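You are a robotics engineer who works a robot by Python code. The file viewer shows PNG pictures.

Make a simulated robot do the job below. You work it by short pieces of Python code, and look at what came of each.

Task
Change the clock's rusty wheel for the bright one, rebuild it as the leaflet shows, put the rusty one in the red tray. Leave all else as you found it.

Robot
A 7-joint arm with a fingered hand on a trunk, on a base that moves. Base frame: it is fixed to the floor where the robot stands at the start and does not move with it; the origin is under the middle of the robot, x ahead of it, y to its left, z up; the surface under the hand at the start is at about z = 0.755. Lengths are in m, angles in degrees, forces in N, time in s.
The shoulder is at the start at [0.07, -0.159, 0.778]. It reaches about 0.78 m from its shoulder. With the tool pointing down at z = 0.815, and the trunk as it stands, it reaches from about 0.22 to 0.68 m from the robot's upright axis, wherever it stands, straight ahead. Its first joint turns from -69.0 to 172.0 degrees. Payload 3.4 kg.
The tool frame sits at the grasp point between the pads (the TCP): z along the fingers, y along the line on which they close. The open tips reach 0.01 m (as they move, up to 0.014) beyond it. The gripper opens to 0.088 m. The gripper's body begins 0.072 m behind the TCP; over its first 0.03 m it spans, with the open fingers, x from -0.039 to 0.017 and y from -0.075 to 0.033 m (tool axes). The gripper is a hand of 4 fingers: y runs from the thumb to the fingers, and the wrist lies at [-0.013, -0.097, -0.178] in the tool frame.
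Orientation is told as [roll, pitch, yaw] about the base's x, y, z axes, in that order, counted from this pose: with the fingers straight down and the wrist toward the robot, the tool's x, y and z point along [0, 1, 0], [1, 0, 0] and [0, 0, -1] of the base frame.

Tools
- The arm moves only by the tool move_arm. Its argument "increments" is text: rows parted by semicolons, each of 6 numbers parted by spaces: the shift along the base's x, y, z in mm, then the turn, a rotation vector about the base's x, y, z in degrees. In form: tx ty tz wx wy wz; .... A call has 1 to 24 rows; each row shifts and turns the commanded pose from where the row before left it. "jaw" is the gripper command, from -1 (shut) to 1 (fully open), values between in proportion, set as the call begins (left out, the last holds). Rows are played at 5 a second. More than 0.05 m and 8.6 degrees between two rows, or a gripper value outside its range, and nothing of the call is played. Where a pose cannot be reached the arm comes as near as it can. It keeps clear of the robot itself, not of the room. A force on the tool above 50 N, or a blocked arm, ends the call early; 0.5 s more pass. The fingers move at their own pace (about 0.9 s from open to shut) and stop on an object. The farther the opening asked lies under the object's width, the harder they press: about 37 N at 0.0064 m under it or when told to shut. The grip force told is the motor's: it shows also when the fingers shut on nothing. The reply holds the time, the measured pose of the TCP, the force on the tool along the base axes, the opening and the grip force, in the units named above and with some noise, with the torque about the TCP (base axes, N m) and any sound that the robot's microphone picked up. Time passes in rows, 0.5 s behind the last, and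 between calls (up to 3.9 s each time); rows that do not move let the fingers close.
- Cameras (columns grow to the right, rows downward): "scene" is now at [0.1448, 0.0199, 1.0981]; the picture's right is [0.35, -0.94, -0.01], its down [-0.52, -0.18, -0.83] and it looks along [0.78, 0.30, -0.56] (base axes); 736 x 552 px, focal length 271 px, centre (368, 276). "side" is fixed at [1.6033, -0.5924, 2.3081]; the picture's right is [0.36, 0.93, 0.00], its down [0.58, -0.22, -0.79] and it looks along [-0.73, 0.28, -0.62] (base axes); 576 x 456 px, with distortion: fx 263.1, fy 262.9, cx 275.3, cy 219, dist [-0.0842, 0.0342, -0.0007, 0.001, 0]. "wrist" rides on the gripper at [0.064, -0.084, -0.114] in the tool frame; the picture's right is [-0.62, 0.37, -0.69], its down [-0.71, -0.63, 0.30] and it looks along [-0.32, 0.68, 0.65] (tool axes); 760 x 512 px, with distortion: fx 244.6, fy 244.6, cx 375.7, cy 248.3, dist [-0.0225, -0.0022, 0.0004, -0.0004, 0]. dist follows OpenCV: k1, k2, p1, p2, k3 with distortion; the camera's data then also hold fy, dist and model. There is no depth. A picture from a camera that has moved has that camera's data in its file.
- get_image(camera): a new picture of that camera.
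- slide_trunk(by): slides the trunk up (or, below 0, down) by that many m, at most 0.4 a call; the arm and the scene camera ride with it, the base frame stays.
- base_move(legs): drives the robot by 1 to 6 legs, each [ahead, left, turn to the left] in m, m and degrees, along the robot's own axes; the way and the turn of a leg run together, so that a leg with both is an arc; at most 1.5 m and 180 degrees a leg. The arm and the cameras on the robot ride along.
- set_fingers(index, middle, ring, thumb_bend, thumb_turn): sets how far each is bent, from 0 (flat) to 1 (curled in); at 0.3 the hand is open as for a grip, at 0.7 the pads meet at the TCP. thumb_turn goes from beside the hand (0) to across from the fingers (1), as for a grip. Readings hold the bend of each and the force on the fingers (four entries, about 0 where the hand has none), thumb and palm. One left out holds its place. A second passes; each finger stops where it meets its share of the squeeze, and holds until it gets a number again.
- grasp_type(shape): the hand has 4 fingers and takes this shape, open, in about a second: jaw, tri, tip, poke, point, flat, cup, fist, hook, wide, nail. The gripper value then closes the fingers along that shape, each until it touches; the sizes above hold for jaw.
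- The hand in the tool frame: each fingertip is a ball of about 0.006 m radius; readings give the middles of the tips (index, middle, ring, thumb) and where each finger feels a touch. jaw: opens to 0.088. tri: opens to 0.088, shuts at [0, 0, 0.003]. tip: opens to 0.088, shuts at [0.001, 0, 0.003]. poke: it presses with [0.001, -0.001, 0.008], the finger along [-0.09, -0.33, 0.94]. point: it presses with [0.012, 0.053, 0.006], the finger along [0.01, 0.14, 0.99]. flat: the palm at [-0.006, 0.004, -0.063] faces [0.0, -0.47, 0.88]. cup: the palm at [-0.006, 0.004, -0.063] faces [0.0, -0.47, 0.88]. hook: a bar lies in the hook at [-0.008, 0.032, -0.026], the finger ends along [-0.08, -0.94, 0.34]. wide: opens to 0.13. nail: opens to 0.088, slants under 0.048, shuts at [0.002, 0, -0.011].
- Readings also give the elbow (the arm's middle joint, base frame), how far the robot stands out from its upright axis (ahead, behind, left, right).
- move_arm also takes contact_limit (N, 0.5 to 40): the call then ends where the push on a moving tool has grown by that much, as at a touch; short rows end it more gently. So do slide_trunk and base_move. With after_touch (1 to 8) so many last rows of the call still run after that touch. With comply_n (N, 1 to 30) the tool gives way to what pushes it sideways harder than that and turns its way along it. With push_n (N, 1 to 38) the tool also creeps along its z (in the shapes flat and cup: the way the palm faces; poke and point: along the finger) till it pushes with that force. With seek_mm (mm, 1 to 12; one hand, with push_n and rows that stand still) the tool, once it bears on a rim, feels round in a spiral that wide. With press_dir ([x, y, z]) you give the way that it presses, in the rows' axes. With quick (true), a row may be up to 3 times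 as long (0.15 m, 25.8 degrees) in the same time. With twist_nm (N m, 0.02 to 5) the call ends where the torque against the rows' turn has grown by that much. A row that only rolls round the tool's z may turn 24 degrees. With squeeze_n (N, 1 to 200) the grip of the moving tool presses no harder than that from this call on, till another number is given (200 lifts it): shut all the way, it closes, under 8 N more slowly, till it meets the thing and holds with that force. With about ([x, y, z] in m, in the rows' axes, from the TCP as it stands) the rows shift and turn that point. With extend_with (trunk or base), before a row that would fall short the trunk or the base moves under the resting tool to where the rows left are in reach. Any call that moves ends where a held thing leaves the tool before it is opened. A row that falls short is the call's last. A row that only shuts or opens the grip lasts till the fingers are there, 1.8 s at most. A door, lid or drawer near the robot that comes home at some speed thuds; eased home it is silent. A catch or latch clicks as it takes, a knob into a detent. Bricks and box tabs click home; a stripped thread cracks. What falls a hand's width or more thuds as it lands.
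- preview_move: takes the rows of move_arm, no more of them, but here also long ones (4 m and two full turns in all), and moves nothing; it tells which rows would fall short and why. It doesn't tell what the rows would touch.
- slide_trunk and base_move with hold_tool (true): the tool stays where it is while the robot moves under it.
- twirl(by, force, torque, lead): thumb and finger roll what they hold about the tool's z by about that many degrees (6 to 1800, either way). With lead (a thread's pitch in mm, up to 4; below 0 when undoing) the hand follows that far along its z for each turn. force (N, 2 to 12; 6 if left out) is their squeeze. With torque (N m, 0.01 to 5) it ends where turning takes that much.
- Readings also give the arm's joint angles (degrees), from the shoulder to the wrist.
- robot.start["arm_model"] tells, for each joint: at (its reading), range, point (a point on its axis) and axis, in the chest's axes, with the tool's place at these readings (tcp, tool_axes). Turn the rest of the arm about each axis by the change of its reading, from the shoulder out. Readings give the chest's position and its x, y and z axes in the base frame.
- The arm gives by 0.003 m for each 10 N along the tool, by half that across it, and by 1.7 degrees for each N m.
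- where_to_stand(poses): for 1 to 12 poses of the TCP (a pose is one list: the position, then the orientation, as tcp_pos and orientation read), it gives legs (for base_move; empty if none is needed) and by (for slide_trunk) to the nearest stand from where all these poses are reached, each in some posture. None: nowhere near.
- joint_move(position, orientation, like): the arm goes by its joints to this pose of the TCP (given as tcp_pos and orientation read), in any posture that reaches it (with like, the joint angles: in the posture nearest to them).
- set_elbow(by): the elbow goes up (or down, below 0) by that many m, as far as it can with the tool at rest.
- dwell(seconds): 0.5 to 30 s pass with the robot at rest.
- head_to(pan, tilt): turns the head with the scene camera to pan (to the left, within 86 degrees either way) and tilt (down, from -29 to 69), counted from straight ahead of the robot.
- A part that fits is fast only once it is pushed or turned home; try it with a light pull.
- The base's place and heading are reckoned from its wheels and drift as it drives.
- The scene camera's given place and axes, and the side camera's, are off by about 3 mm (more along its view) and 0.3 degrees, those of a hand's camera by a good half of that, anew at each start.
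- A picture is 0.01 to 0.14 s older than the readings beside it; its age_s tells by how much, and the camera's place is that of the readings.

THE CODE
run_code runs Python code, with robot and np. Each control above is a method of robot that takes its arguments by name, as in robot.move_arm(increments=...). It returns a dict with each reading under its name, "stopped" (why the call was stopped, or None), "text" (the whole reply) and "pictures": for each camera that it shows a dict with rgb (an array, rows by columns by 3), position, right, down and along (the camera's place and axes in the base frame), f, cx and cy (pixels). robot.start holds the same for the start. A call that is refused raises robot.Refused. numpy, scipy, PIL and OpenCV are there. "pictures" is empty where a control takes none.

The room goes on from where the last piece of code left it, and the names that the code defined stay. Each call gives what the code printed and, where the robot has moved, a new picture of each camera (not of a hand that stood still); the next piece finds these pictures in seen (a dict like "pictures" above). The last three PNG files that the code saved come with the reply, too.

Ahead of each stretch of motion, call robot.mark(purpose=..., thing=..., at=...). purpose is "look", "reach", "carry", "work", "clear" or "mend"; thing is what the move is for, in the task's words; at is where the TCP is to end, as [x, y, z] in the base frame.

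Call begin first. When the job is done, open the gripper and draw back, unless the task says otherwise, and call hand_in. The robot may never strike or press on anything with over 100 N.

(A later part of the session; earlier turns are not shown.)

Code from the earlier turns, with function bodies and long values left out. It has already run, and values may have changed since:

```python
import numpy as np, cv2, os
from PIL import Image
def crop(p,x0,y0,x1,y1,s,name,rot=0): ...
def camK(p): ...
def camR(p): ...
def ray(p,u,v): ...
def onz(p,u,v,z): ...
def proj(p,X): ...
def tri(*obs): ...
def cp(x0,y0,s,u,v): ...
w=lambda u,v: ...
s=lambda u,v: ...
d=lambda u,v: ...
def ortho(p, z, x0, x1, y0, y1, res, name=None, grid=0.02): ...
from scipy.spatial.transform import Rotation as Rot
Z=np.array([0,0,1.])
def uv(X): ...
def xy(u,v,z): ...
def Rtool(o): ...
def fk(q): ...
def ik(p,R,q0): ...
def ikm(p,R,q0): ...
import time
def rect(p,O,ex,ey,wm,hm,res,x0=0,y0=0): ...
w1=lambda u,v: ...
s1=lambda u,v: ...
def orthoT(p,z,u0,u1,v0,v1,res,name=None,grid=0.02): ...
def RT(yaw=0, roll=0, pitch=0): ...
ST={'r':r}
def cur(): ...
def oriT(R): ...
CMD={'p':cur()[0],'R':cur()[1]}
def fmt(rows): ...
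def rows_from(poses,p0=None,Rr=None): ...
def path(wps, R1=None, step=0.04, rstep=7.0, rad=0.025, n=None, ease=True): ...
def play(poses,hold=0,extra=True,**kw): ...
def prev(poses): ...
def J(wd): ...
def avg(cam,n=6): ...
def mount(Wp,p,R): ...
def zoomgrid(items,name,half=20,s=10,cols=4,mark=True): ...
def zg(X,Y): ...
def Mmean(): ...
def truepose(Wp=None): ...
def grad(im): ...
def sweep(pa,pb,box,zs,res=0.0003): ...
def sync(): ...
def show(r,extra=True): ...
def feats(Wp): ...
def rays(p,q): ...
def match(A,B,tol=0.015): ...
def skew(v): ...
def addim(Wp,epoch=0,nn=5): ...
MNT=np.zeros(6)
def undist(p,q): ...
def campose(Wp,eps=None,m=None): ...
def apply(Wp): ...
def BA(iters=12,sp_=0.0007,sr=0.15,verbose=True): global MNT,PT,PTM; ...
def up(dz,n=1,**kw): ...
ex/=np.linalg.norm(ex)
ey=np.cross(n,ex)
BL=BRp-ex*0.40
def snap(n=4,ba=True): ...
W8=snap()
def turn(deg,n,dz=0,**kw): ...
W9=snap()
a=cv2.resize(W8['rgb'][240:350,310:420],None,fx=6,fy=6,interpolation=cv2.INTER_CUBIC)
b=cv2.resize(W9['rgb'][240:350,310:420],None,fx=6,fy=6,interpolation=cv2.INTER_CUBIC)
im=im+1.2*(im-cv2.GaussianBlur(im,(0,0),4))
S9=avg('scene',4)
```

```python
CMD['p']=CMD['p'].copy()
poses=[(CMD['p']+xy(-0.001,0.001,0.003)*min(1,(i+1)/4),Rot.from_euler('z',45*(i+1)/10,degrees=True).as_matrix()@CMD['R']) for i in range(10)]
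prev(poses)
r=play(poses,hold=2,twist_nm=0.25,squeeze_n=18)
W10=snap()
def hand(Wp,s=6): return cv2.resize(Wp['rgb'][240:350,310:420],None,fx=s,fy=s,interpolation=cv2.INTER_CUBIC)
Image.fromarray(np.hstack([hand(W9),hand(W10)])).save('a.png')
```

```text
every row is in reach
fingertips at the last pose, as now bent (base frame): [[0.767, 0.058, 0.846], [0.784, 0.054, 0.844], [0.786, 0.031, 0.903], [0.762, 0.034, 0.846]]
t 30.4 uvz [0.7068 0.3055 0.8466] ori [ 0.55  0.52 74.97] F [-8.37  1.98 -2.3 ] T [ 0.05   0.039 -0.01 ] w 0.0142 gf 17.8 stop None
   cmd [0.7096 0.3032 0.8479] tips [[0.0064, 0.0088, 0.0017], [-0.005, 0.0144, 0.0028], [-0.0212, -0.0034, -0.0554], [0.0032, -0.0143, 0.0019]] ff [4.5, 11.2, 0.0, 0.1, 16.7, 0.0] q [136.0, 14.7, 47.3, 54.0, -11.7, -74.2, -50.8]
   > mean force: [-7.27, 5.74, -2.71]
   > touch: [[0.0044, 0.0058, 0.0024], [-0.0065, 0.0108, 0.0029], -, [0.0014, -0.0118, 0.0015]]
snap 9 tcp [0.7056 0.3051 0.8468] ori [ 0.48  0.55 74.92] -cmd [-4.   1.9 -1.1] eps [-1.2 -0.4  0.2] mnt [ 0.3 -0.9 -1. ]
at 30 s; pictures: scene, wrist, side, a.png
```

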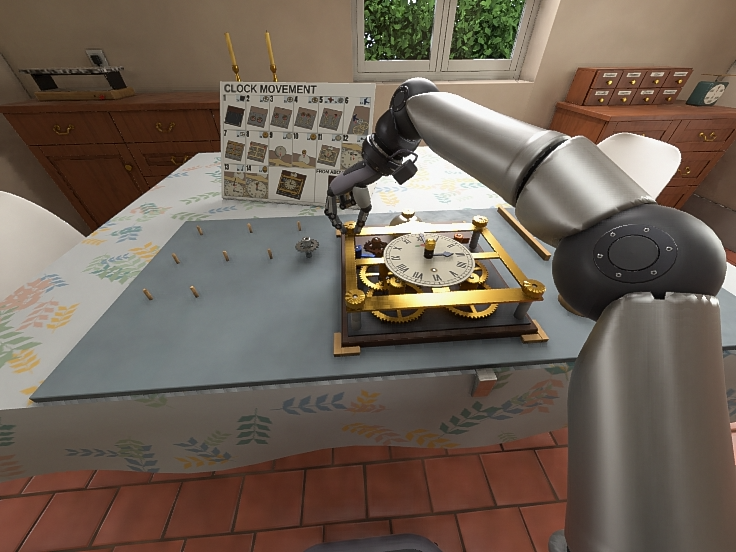

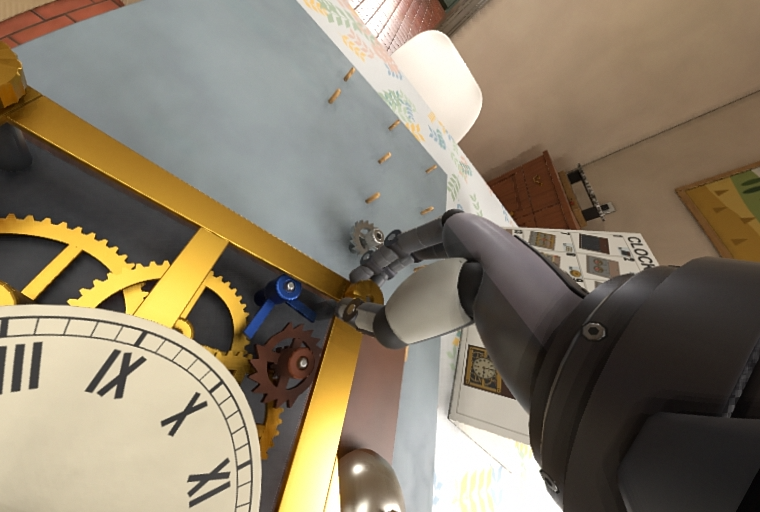

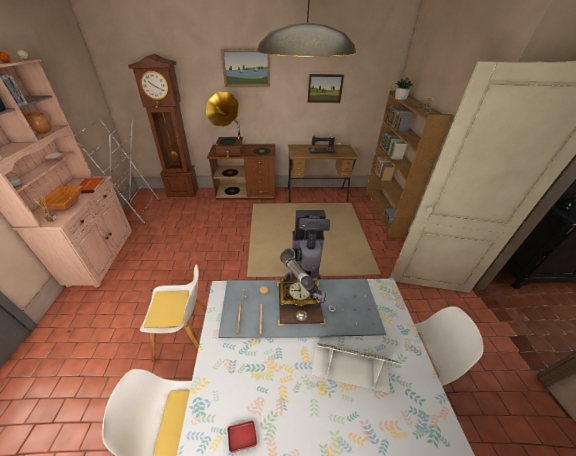

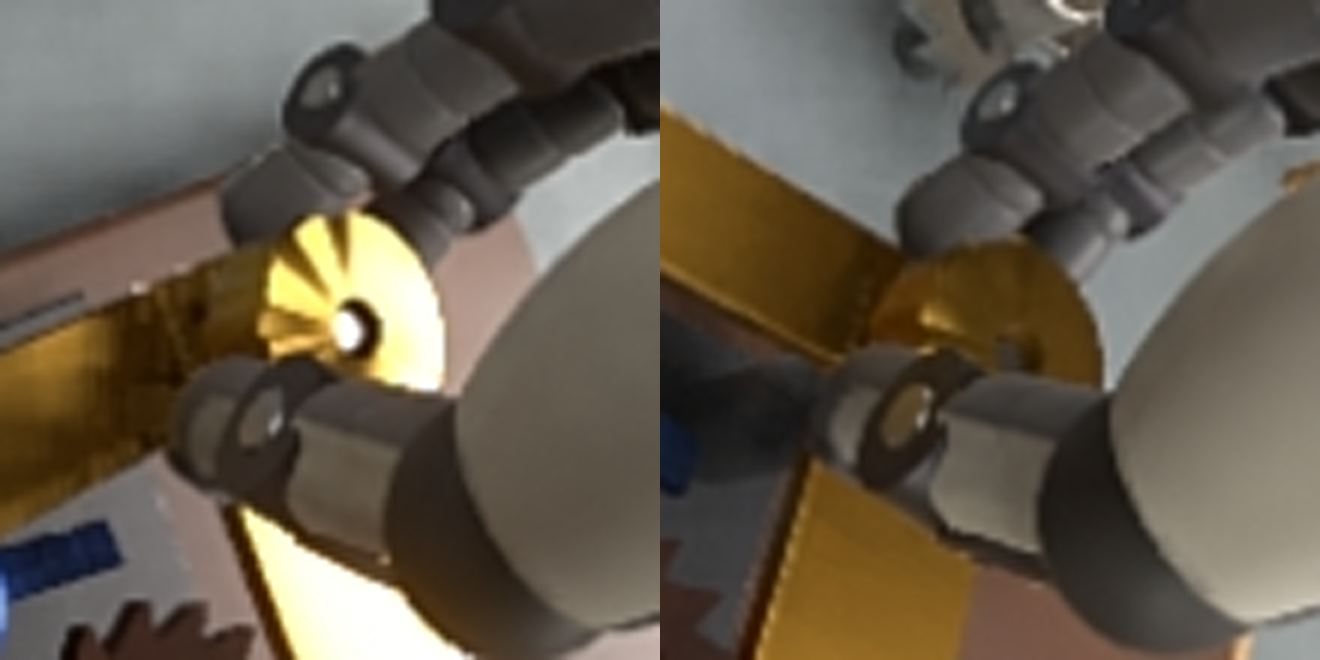

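```python
robot.mark(purpose='mend',thing='far left frame nut',at=list(xy(0.7112,0.3015,0.868)))
p0=CMD['p'].copy()
play([(p0,CMD['R'])]+path([(0.7112,0.3015,0.868)],RT(75),n=3),jaw=J(0.045))
show(robot.grasp_type(shape='tip'))
W11=snap()
q=proj(W11,PTM['nutFL'])[0]
zoomgrid([(W11,*q,'nut')],'a.png',half=40,s=10,cols=1)
print({k:uv(v) for k,v in PTM.items()})
```

```text
t 33.6 uvz [0.7104 0.3014 0.868 ] ori [ 0.01 -0.18 74.96] F [-0.21  0.88 -0.1 ] T [0.028 0.01  0.   ] w 0.0445 gf 0.0 stop None
   cmd [0.7112 0.3015 0.868 ] tips [[0.0075, 0.0278, 0.0023], [-0.0074, 0.0277, 0.0038], [-0.0208, -0.0068, -0.0467], [0.0, -0.0289, 0.0008]] ff [0.0, 0.0, 0.0, 0.0, 0.0, 0.0] q [135.5, 12.8, 48.0, 47.3, -11.0, -78.6, -51.1]
t 34.5 uvz [0.7104 0.3015 0.8679] ori [ 0.06 -0.15 74.97] F [ 0.99 -0.39 -0.4 ] T [ 0.009  0.003 -0.01 ] w 0.0777 gf 0.0 stop None
   cmd [0.7112 0.3015 0.868 ] tips [[0.0011, 0.0466, 0.0029], [-0.0069, -0.0035, -0.0359], [-0.0208, -0.0068, -0.0467], [0.0001, -0.049, 0.0007]] ff [0.0, 0.1, 0.0, 0.0, 0.0, 0.0] q [135.5, 12.8, 48.0, 47.2, -11.0, -78.6, -51.1]
snap 10 tcp [0.7104 0.3022 0.8688] ori [ 0.09 -0.12 75.09] -cmd [-0.8  0.7  0.8] eps [-0.6  0.6  1. ] mnt [ 0.1 -0.4 -0.8]
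{'nutFL': array([0.7116, 0.3023, 0.8473]), 'nutFR': array([0.7128, 0.0673, 0.8471]), 'anchor': array([0.6682, 0.2938, 0.8282]), 'rusty': array([0.6921, 0.2584, 0.8275]), 'fly': array([0.6926, 0.1091, 0.8272]), 'bright': array([0.7359, 0.389 , 0.8085])}
at 35 s; pictures: scene, wrist, side, a.png
```

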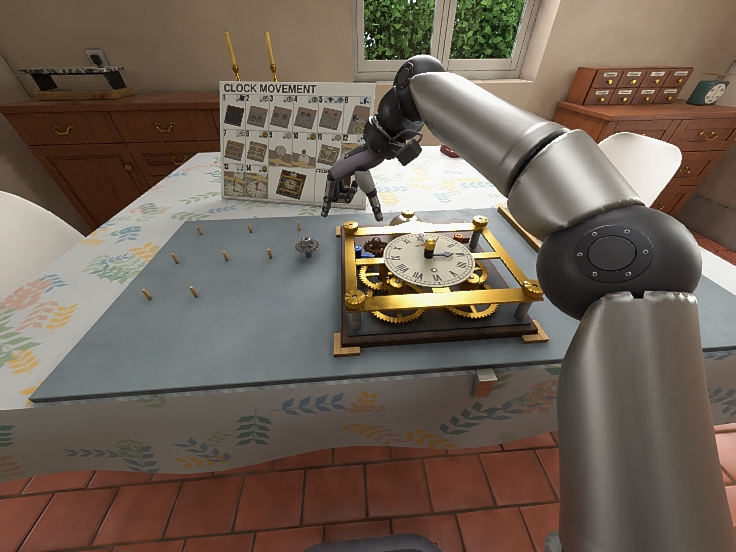

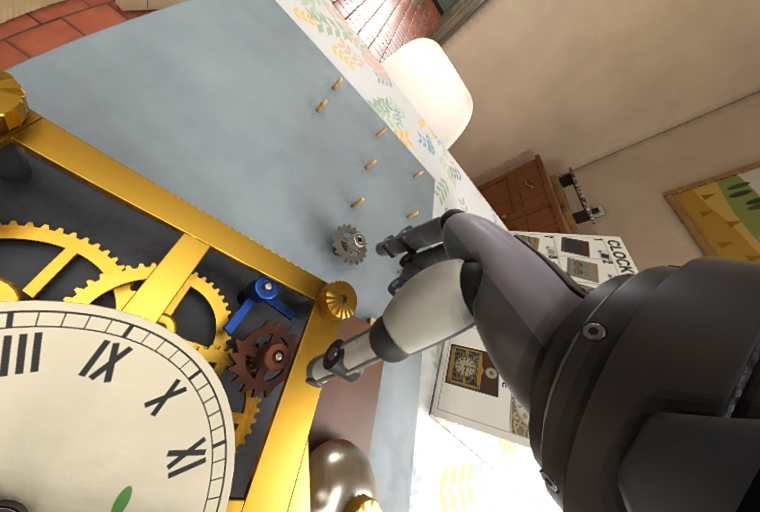

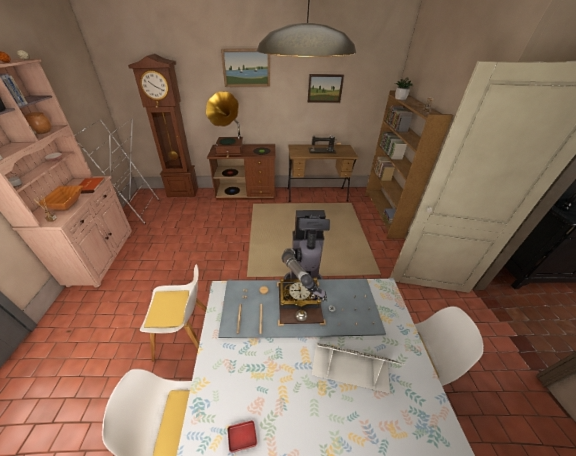

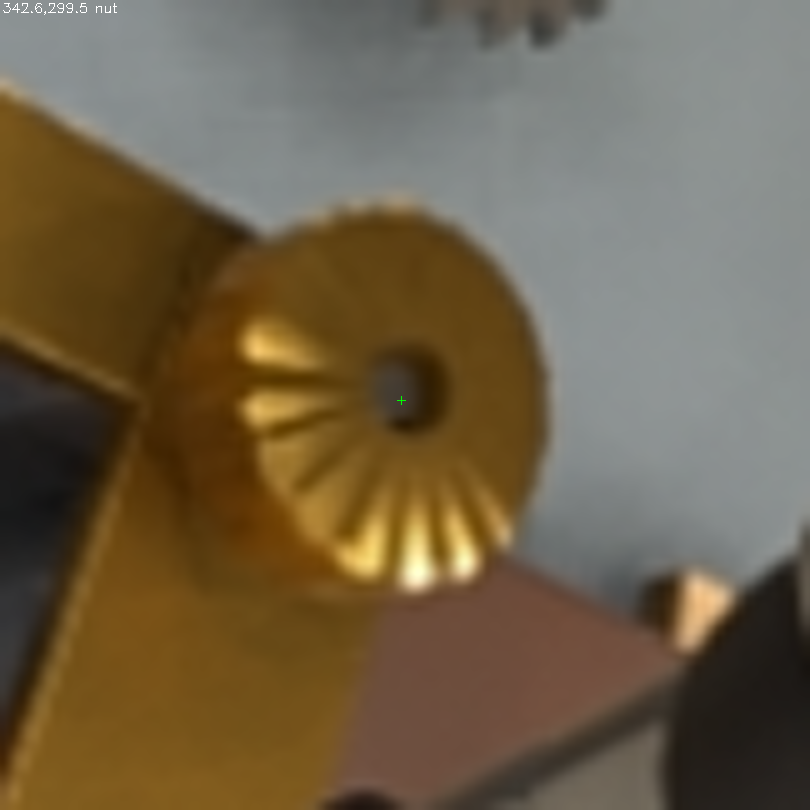

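```python
robot.mark(purpose='work',thing='far left frame nut',at=list(xy(0.7118,0.3022,0.8455)))
play(path([(0.7120,0.3018,0.8456)],RT(75),n=4),jaw=J(0.038),contact_limit=3)
W12=snap()
r=robot.twirl(by=-360,lead=-1.0,force=6);show(r)
W13=snap()
Image.fromarray(np.hstack([hand(W12),hand(W13)])).save('a.png')
```

```text
t 37.2 uvz [0.7128 0.3019 0.846 ] ori [ 0.19 -0.18 74.87] F [-0.69 -1.63 -0.2 ] T [-0.003  0.009 -0.01 ] w 0.0372 gf 0.1 stop None
   cmd [0.712  0.3018 0.8456] tips [[-0.0008, 0.024, 0.0037], [-0.007, -0.004, -0.0396], [-0.0208, -0.0068, -0.0467], [0.0008, -0.0249, 0.0026]] ff [0.0, 0.1, 0.1, 0.0, 0.1, 0.0] q [135.4, 14.6, 47.3, 52.5, -11.5, -74.4, -51.7]
snap 11 tcp [0.7123 0.302  0.8469] ori [ 0.12 -0.17 75.02] -cmd [0.3 0.2 1.3] eps [-0.5  0.1  0.9] mnt [ 0.2 -0.2 -0.7]
t 101.5 uvz [0.7116 0.3029 0.8496] ori [ 0.74 -0.68 75.62] F [-1.28  0.6  -0.2 ] T [-0.005 -0.044 -0.03 ] w 0.0282 gf 0.1 stop None
   cmd [0.712  0.3018 0.8456] tips [[0.0001, 0.0213, 0.0044], [-0.0075, -0.0034, -0.0414], [-0.0208, -0.0068, -0.0467], [0.0002, -0.0211, 0.0023]] ff [0.0, 0.1, 0.1, 0.1, 0.0, 0.0] q [135.0, 14.1, 47.0, 50.9, -10.1, -75.9, -52.5]
   > mean force: [-0.05, 0.13, -0.36]
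   > fingers rolled: -360.0
   > strokes: 6
snap 12 tcp [0.7116 0.3025 0.8496] ori [ 0.81 -0.62 75.69] -cmd [-0.4  0.7  4. ] eps [-0.  -0.4 -0. ] mnt [ 0.2 -0.2 -0.7]
at 101 s; pictures: scene, wrist, side, a.png
```

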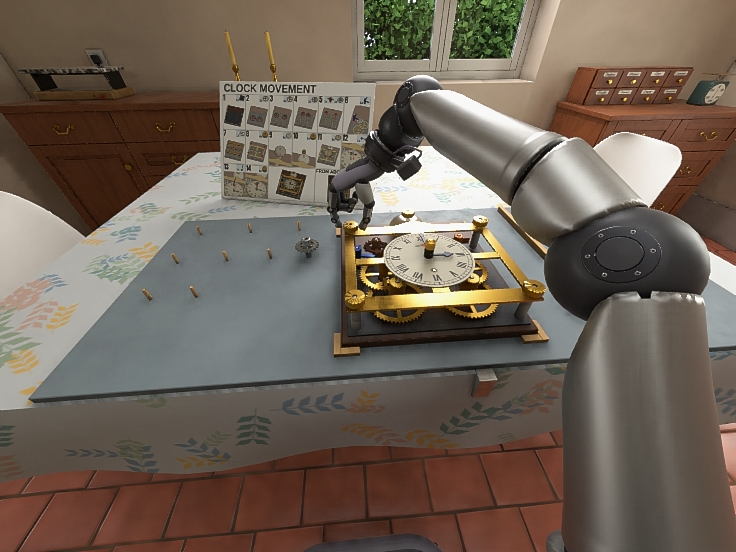

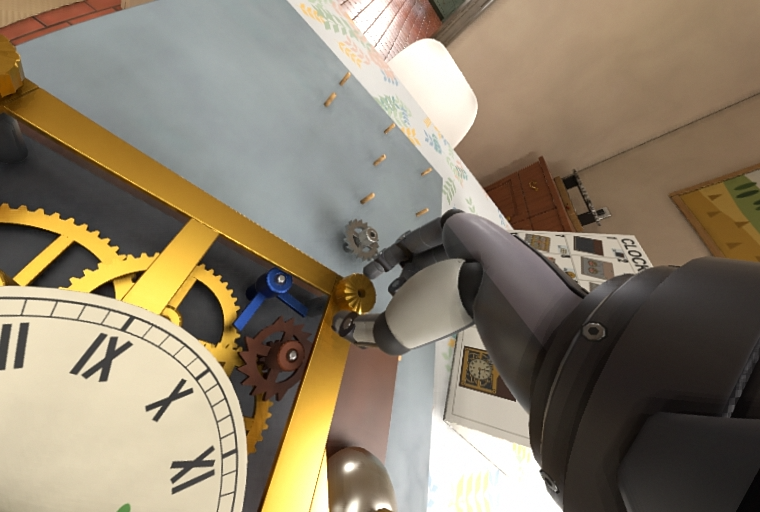

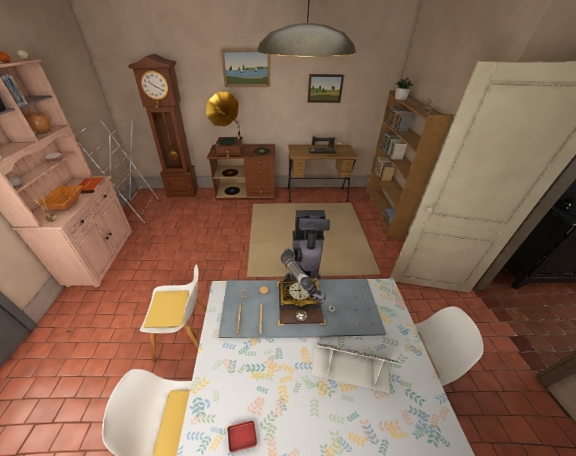

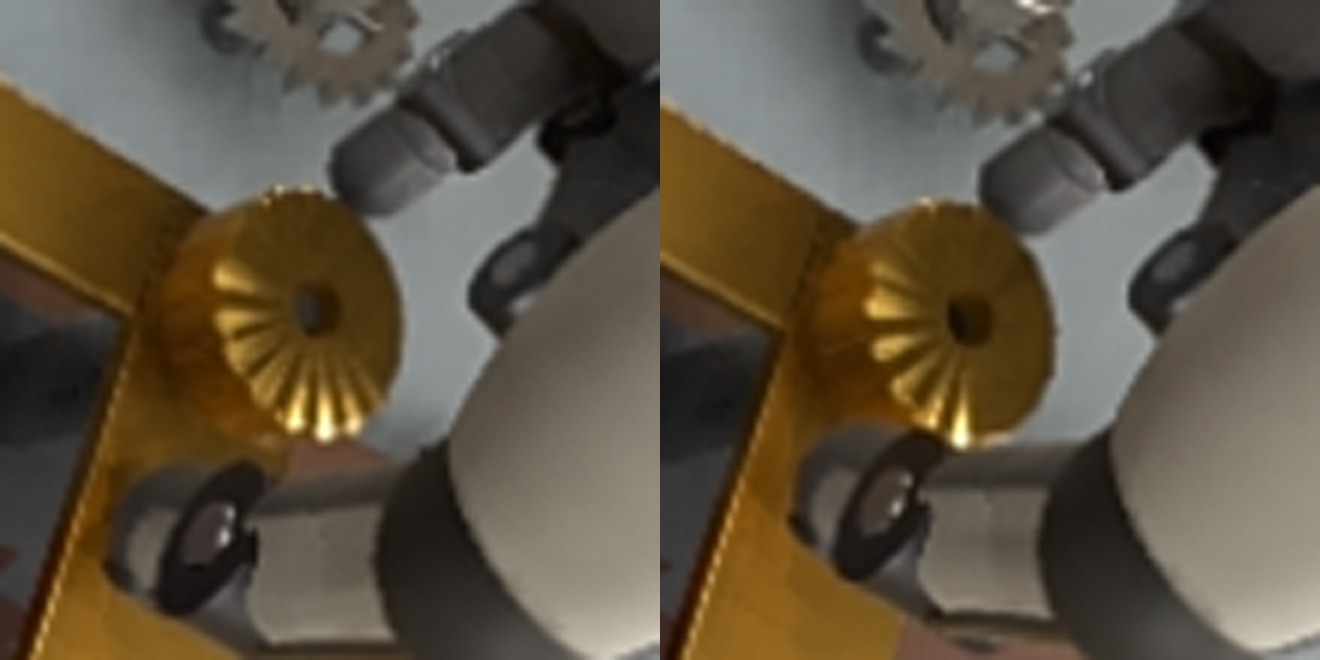

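```python
def zon(p,u,v,uv0):
    o,r=ray(p,u,v);P0=xy(uv0[0],uv0[1],0)
    t=((P0-o)[:2]@r[:2])/(r[:2]@r[:2]);X=o+r*t
    return round(X[2],4),round(float(np.linalg.norm((X-P0)[:2])),4)
def ring(im,p,c,r,x0,y0,s,col=(0,255,0)):
    a=np.linspace(0,2*np.pi,60);q=proj(p,np.array(c)+r*np.c_[np.cos(a),np.sin(a),0*a])
    cv2.polylines(im,[np.int32(((q-[x0,y0]+.5)*s-.5)*8)],True,col,1,cv2.LINE_AA,3)
print(zon(W12,*cp(310,240,6,317,309),(0.7116,0.3023)),zon(W13,*cp(310,240,6,969-660,321),(0.7116,0.3023)))
ims=[]
for Wp,z in ((W12,0.8476),(W13,0.8492)):
    im=cv2.resize(Wp['rgb'][260:330,325:395],None,fx=10,fy=10,interpolation=cv2.INTER_CUBIC)
    for rr,zz in ((0.003,z),(0.0128,z),(0.0128,z-0.012)): ring(im,Wp,xy(0.7116,0.3023,zz),rr,325,260,10)
    ims.append(im)
Image.fromarray(np.hstack(ims)).save('a.png')
```

```text
(np.float64(0.8483), 0.0005) (np.float64(0.8491), 0.0003)
at 101 s; pictures: a.png
```

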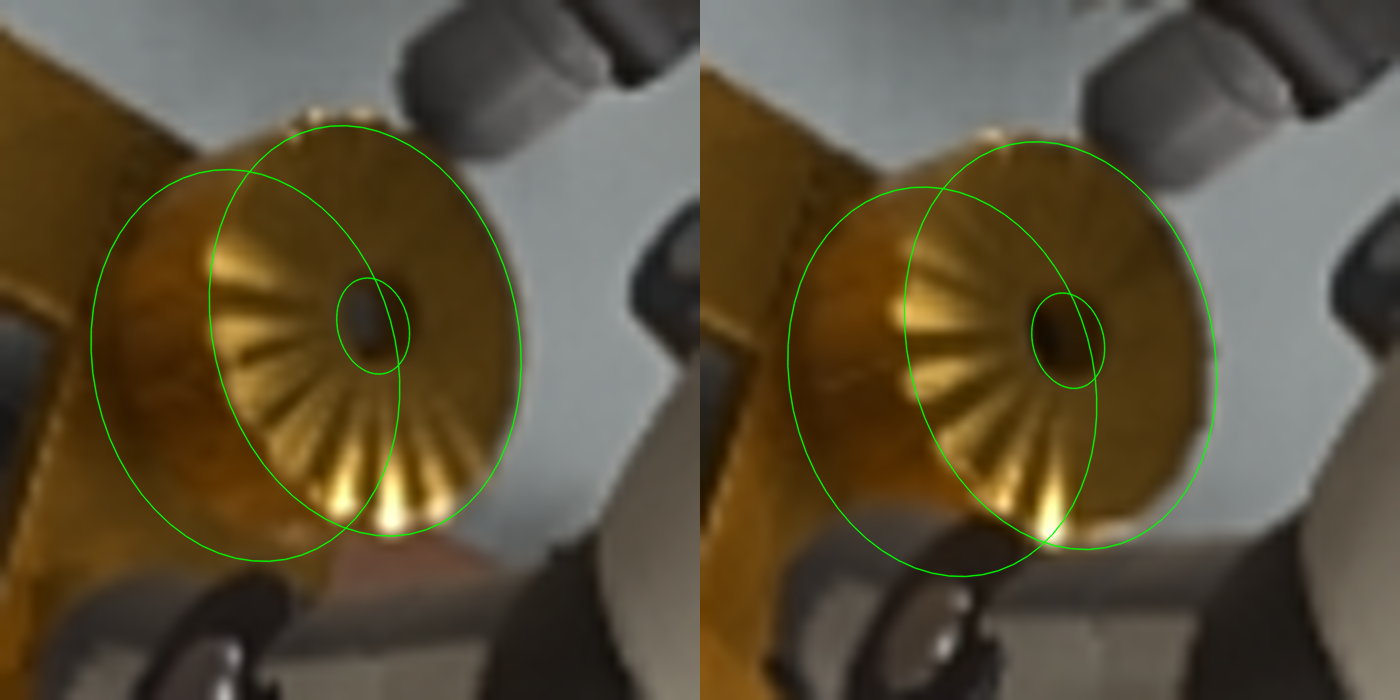

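```python
def resync(Wp): CMD['p'],CMD['R']=Wp['tcp'].copy(),Wp['Rt'].copy()
resync(W13)
play(path([(0.7116,0.3023,0.8470)],RT(75),n=2),contact_limit=3)
t0=time.time()
r=robot.twirl(by=-900,lead=-1.0,force=6);show(r);print(time.time()-t0)
W14=snap()
Image.fromarray(np.hstack([hand(W13),hand(W14)])).save('a.png')
```

```text
t 102.3 uvz [0.7117 0.3003 0.8468] ori [-0.02 -0.28 74.79] F [-0.68  0.71 -0.4 ] T [0.031 0.032 0.01 ] w 0.0282 gf 0.1 stop None
   cmd [0.7116 0.3023 0.847 ] tips [[0.0001, 0.0213, 0.0044], [-0.0084, -0.0035, -0.0385], [-0.0208, -0.0068, -0.0467], [0.0002, -0.0211, 0.0023]] ff [0.0, 0.0, 0.0, 0.1, 0.0, 0.0] q [136.0, 14.7, 46.4, 53.3, -10.7, -73.9, -51.9]
t 166.9 uvz [0.7103 0.3025 0.8494] ori [ 0.57 -0.31 74.47] F [ 0.33 -0.62  0.3 ] T [-0.006 -0.013 -0.03 ] w 0.0302 gf 0.1 stop None
   cmd [0.7116 0.3023 0.847 ] tips [[0.0001, 0.0213, 0.0044], [-0.0066, -0.0029, -0.0403], [-0.0208, -0.0068, -0.0467], [0.0, -0.0223, 0.0021]] ff [0.0, 0.0, 0.0, 0.1, 0.0, 0.1] q [136.1, 14.3, 46.2, 52.5, -10.2, -74.6, -51.5]
   > mean force: [0.59, -0.04, 0.2]
   > fingers rolled: -360.0
   > strokes: 6
110.0952000617981
snap 13 tcp [0.7106 0.302  0.8497] ori [ 0.52 -0.28 74.48] -cmd [-1.  -0.3  2.7] eps [ 0.3 -0.5  0.2] mnt [ 0.2 -0.2 -0.8]
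at 167 s; pictures: scene, wrist, side, a.png
```

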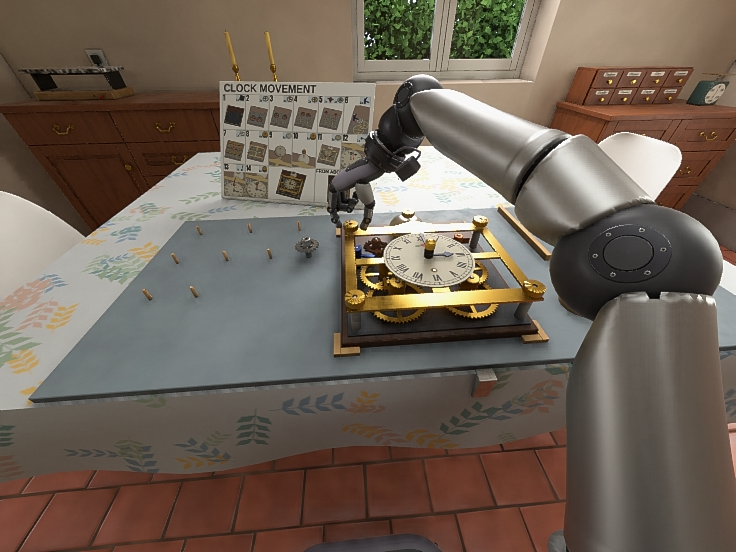

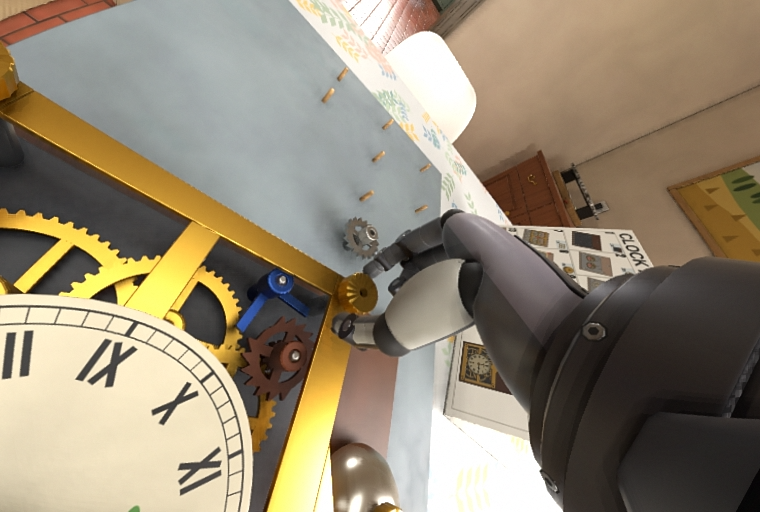

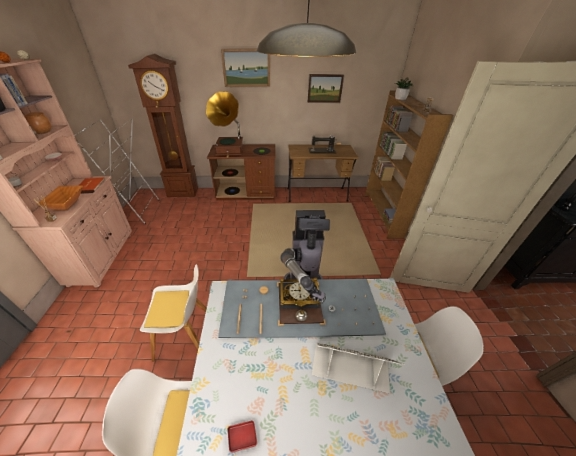

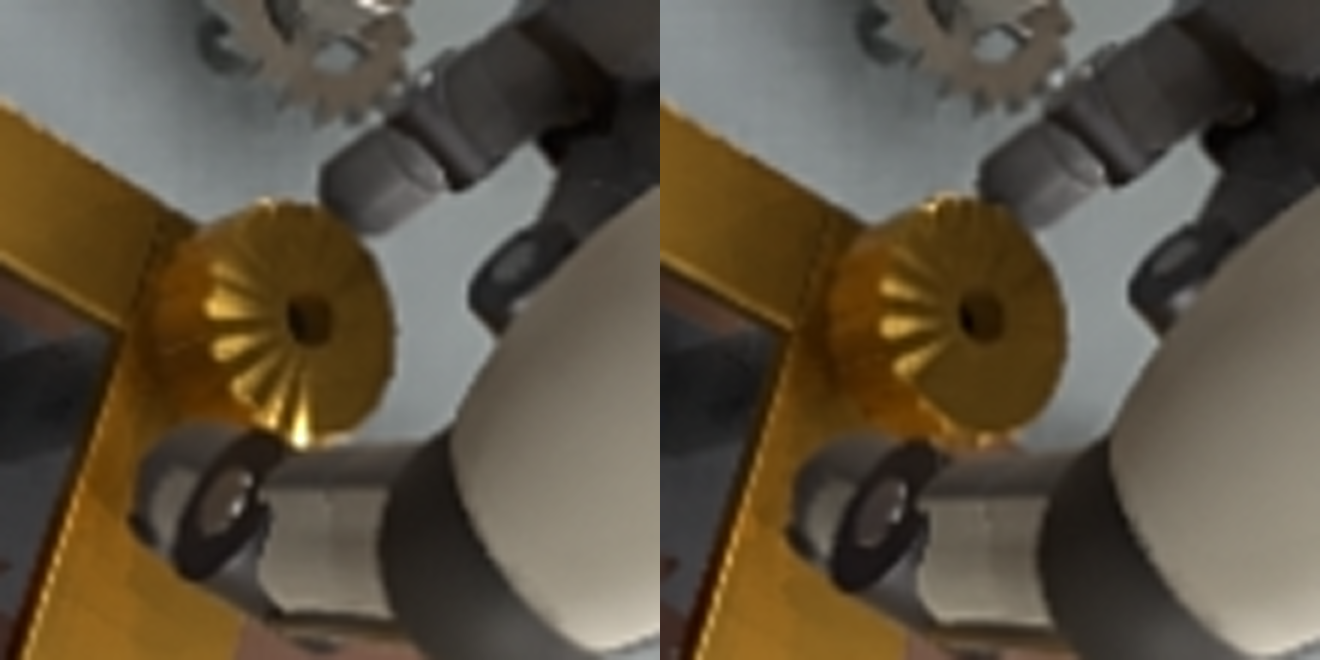

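```python
print(zon(W14,*cp(310,240,6,982-660,315),(0.7116,0.3023)))
print(ST['r']['text'])
ims=[]
for Wp,z in ((W13,0.8488),(W14,0.8498)):
    im=cv2.resize(Wp['rgb'][260:330,325:395],None,fx=10,fy=10,interpolation=cv2.INTER_CUBIC)
    for rr,zz in ((0.003,z),(0.0128,z)): ring(im,Wp,xy(0.7116,0.3023,zz),rr,325,260,10)
    ims.append(im)
Image.fromarray(np.hstack(ims)).save('a.png')
```

```text
(np.float64(0.8501), 0.0007)
clock: 166.9
tcp_pos: [0.7712, 0.0429, 0.8489]
orientation: [0.4, -0.4, 54.6]
wrist_force: [0.1, -0.7, 0.3]
mean force: [0.59, -0.04, 0.2]
wrist_torque: [-0.01, -0.01, -0.03]
grip_width: 0.0302
grip_force: 0.1
shape: tip
bend: [0.55, 0.93, 0.95, 0.55, 1.0]
finger forces: [0.0, 0.0, 0.0, 0.1, 0.0, 0.1]
fingertips: [[0.0001, 0.0213, 0.0044], [-0.0066, -0.0029, -0.0403], [-0.0208, -0.0068, -0.0467], [0.0, -0.0223, 0.0021]]
joint angles: [136.1, 14.3, 46.2, 52.5, -10.2, -74.6, -51.5]
elbow: [0.4374, -0.053, 0.9632]
trunk travel left (down, up): [-0.4, 0.44]
robot x, y, heading: [0.246, 0.2356, -19.2]
stands out: [0.603, 0.234, 0.259, 0.285]
chest position: [0.2475, 0.2357, 0.7771]
chest axes: [[0.9442, -0.3294, -0.0008], [0.3294, 0.9442, 0.0008], [0.0005, -0.0011, 1.0]]
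head pan, tilt: [-4.9, 40.0]
fingers rolled: -360.0
strokes: 6
at 167 s; pictures: a.png
```

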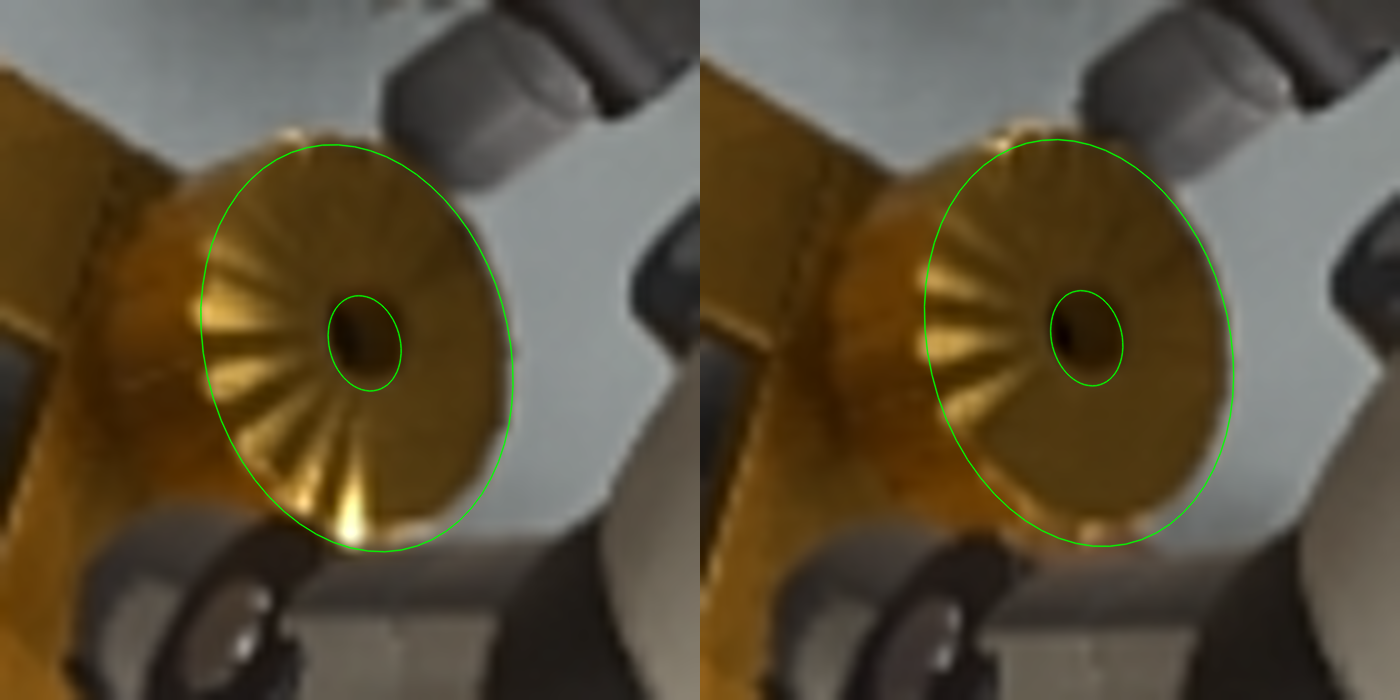

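```python
resync(W14)
play(path([(0.7116,0.3023,0.8480)],RT(75),n=2),contact_limit=3,extra=False)
r=robot.twirl(by=-720,lead=-1.0,force=6);show(r)
W15=snap()
Image.fromarray(np.hstack([hand(W14),hand(W15)])).save('a.png')
```

```text
t 168.1 uvz [0.7106 0.3025 0.8473] ori [ 0.08 -0.12 74.97] F [-0.9   0.42  0.1 ] T [0.018 0.038 0.02 ] w 0.0302 gf 0.0 stop None
t 233.8 uvz [0.7111 0.3022 0.8507] ori [ 0.25  0.43 75.25] F [-1.64 -0.17  0.2 ] T [-0.006 -0.013  0.   ] w 0.0284 gf 0.0 stop None
   cmd [0.7116 0.3023 0.848 ] tips [[0.0001, 0.0213, 0.0044], [-0.0085, -0.0034, -0.0399], [-0.0208, -0.0068, -0.0467], [0.0006, -0.0228, 0.0028]] ff [0.0, 0.0, 0.1, 0.0, 0.0, 0.1] q [135.9, 13.4, 45.7, 51.2, -9.8, -75.8, -52.4]
   > mean force: [0.4, 0.09, 0.2]
   > fingers rolled: -360.0
   > strokes: 6
snap 14 tcp [0.7108 0.3024 0.8506] ori [ 0.2   0.45 75.3 ] -cmd [-0.8  0.1  2.6] eps [-0.4  0.2 -0.2] mnt [ 0.2 -0.1 -0.7]
at 234 s; pictures: scene, wrist, side, a.png
```

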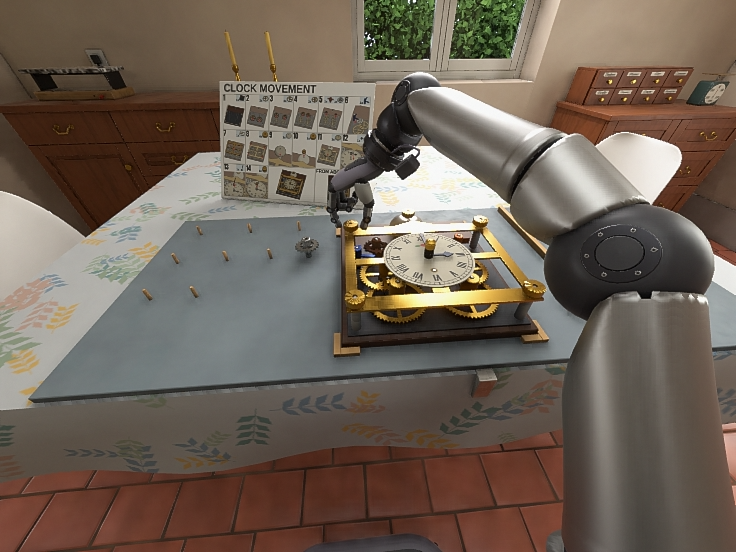

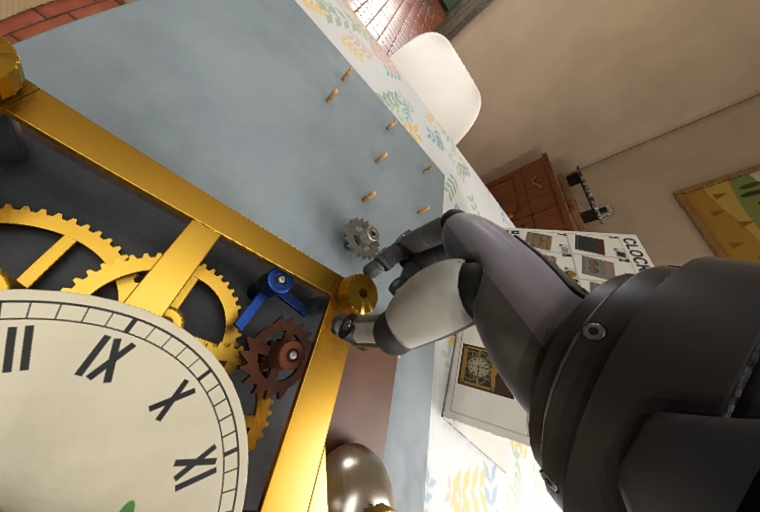

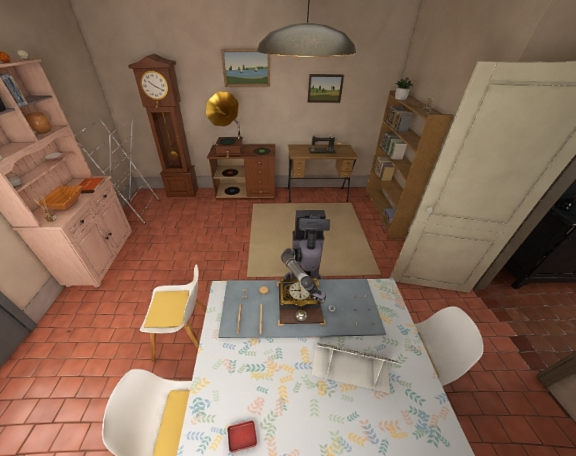

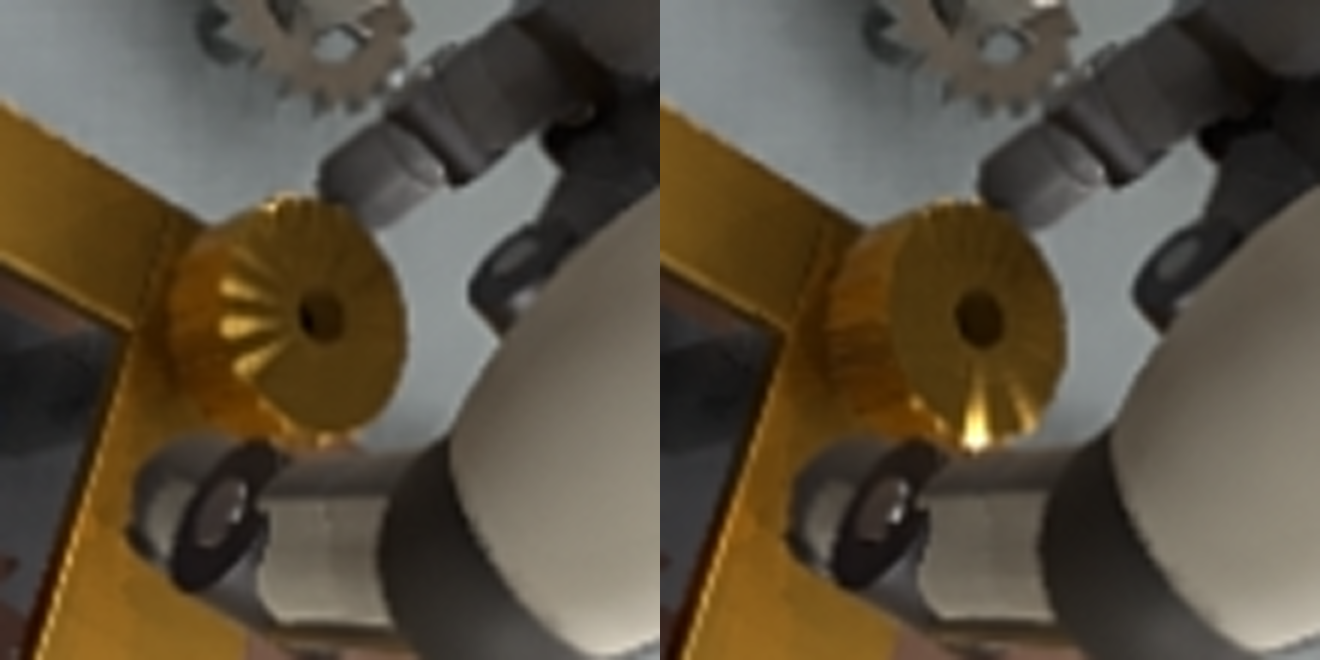

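```python
print(zon(W15,*cp(310,240,6,981-660,319),(0.7116,0.3023)))
resync(W15)
play(path([(0.7116,0.3023,0.8495)],RT(75),n=1),contact_limit=3,extra=False)
t0=time.time()
r=robot.twirl(by=-360,force=6);show(r);print(time.time()-t0)
W16=snap()
Image.fromarray(np.hstack([hand(W15),hand(W16)])).save('a.png')
```

```text
(np.float64(0.8511), 0.0006)
t 234.6 uvz [0.7117 0.301  0.8491] ori [-0.11 -0.15 74.76] F [0.7 1.  0.3] T [ 0.019  0.007 -0.01 ] w 0.0284 gf 0.0 stop None
t 261.2 uvz [0.7116 0.301  0.849 ] ori [-0.12 -0.15 74.77] F [-0.69 -0.14  0.1 ] T [ 0.013 -0.006 -0.01 ] w 0.0275 gf 0.0 stop None
   cmd [0.7116 0.3023 0.8495] tips [[0.0005, 0.02, 0.0046], [-0.0074, -0.0021, -0.0433], [-0.0208, -0.0054, -0.0494], [-0.0013, -0.0208, 0.0017]] ff [0.0, 0.0, 0.0, 0.0, 0.1, 0.1] q [136.2, 14.1, 45.6, 52.3, -9.8, -74.4, -52.3]
   > mean force: [0.81, 1.23, -0.04]
   > fingers rolled: -357.0
   > strokes: 12
50.534133195877075
snap 15 tcp [0.7123 0.3015 0.8492] ori [-0.13 -0.16 74.8 ] -cmd [ 0.7 -0.8 -0.3] eps [0.6 0.5 0.2] mnt [ 0.1 -0.1 -0.8]
at 261 s; pictures: scene, wrist, side, a.png
```

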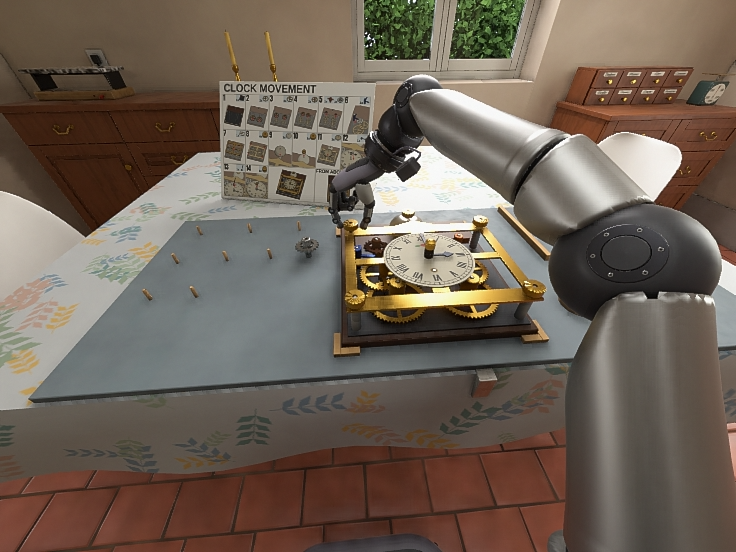

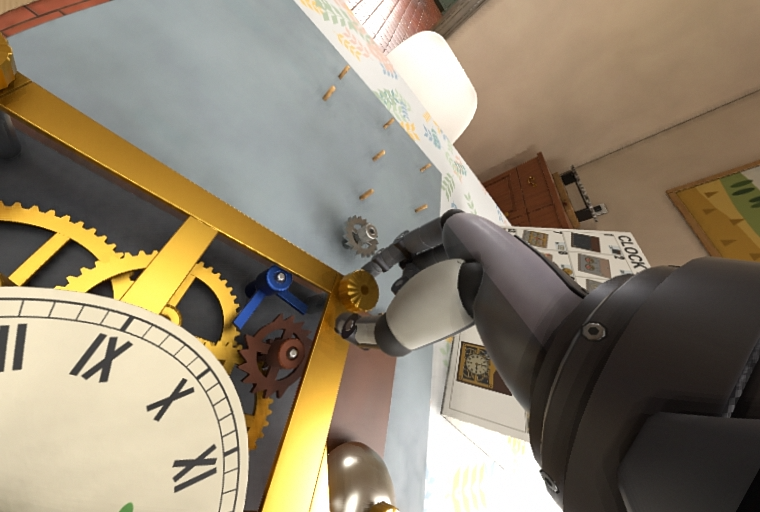

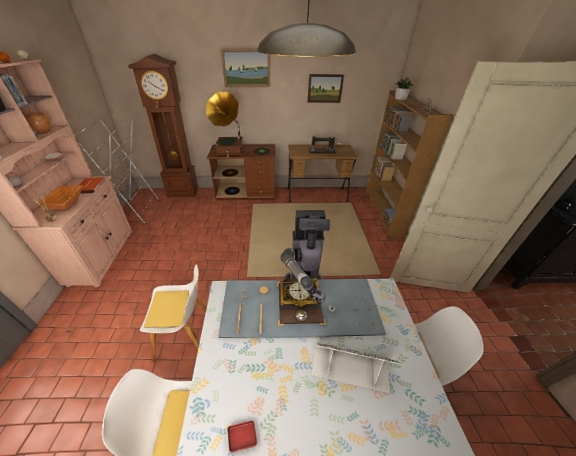

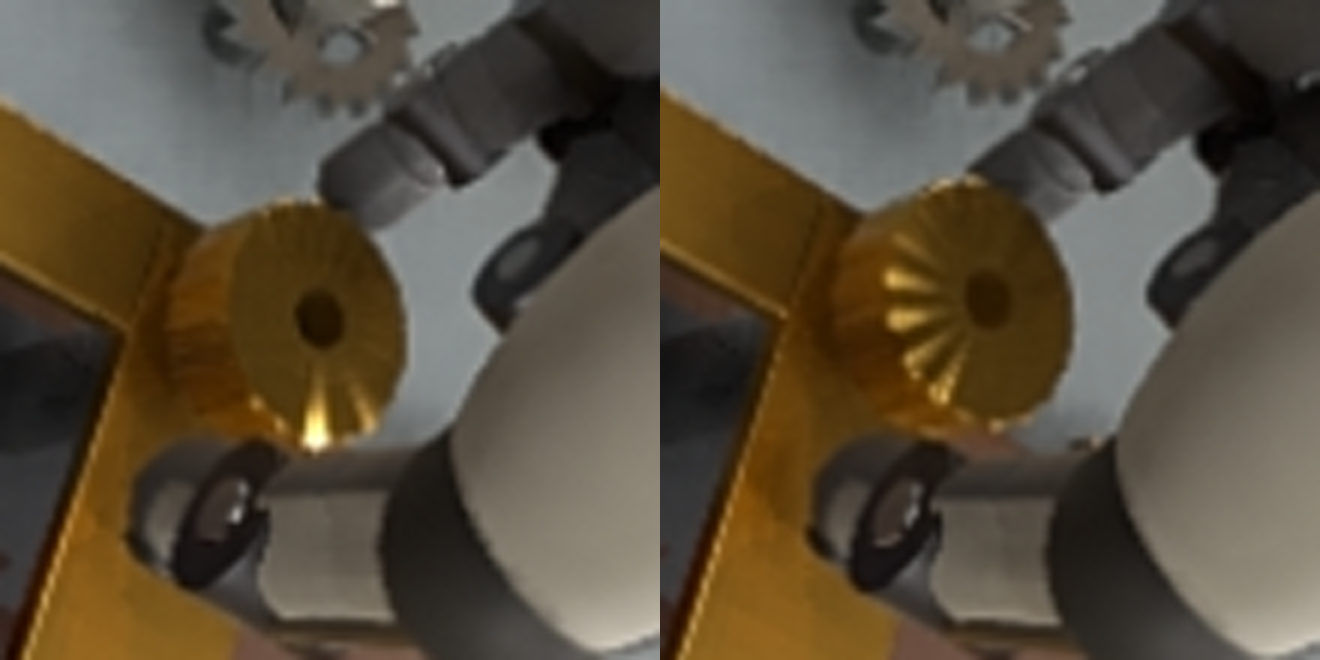

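```python
print(zon(W16,*cp(310,240,6,987-660,297),(0.7116,0.3023)))
r=robot.twirl(by=-720,lead=-1.0,force=6);show(r)
W17=snap()
Image.fromarray(np.hstack([hand(W16),hand(W17)])).save('a.png')
```

```text
(np.float64(0.8522), 0.0009)
t 325.1 uvz [0.7162 0.3005 0.8514] ori [-0.01 -1.02 75.62] F [0.75 0.59 0.2 ] T [ 0.    0.   -0.02] w 0.0296 gf 0.1 stop None
   cmd [0.7116 0.3023 0.8495] tips [[0.0, 0.0213, 0.0033], [-0.007, -0.0038, -0.0397], [-0.022, -0.0066, -0.0464], [-0.0003, -0.0208, 0.0016]] ff [0.1, 0.0, 0.1, 0.1, 0.0, 0.1] q [135.2, 13.9, 46.1, 50.2, -9.3, -75.7, -53.5]
   > mean force: [0.56, -0.03, -0.15]
   > fingers rolled: -360.0
   > strokes: 6
snap 16 tcp [0.7154 0.3003 0.8519] ori [-0.01 -1.03 75.58] -cmd [ 3.8 -2.   2.4] eps [-0.8 -0.1  0.5] mnt [ 0.2 -0.1 -0.8]
at 325 s; pictures: scene, wrist, side, a.png
```

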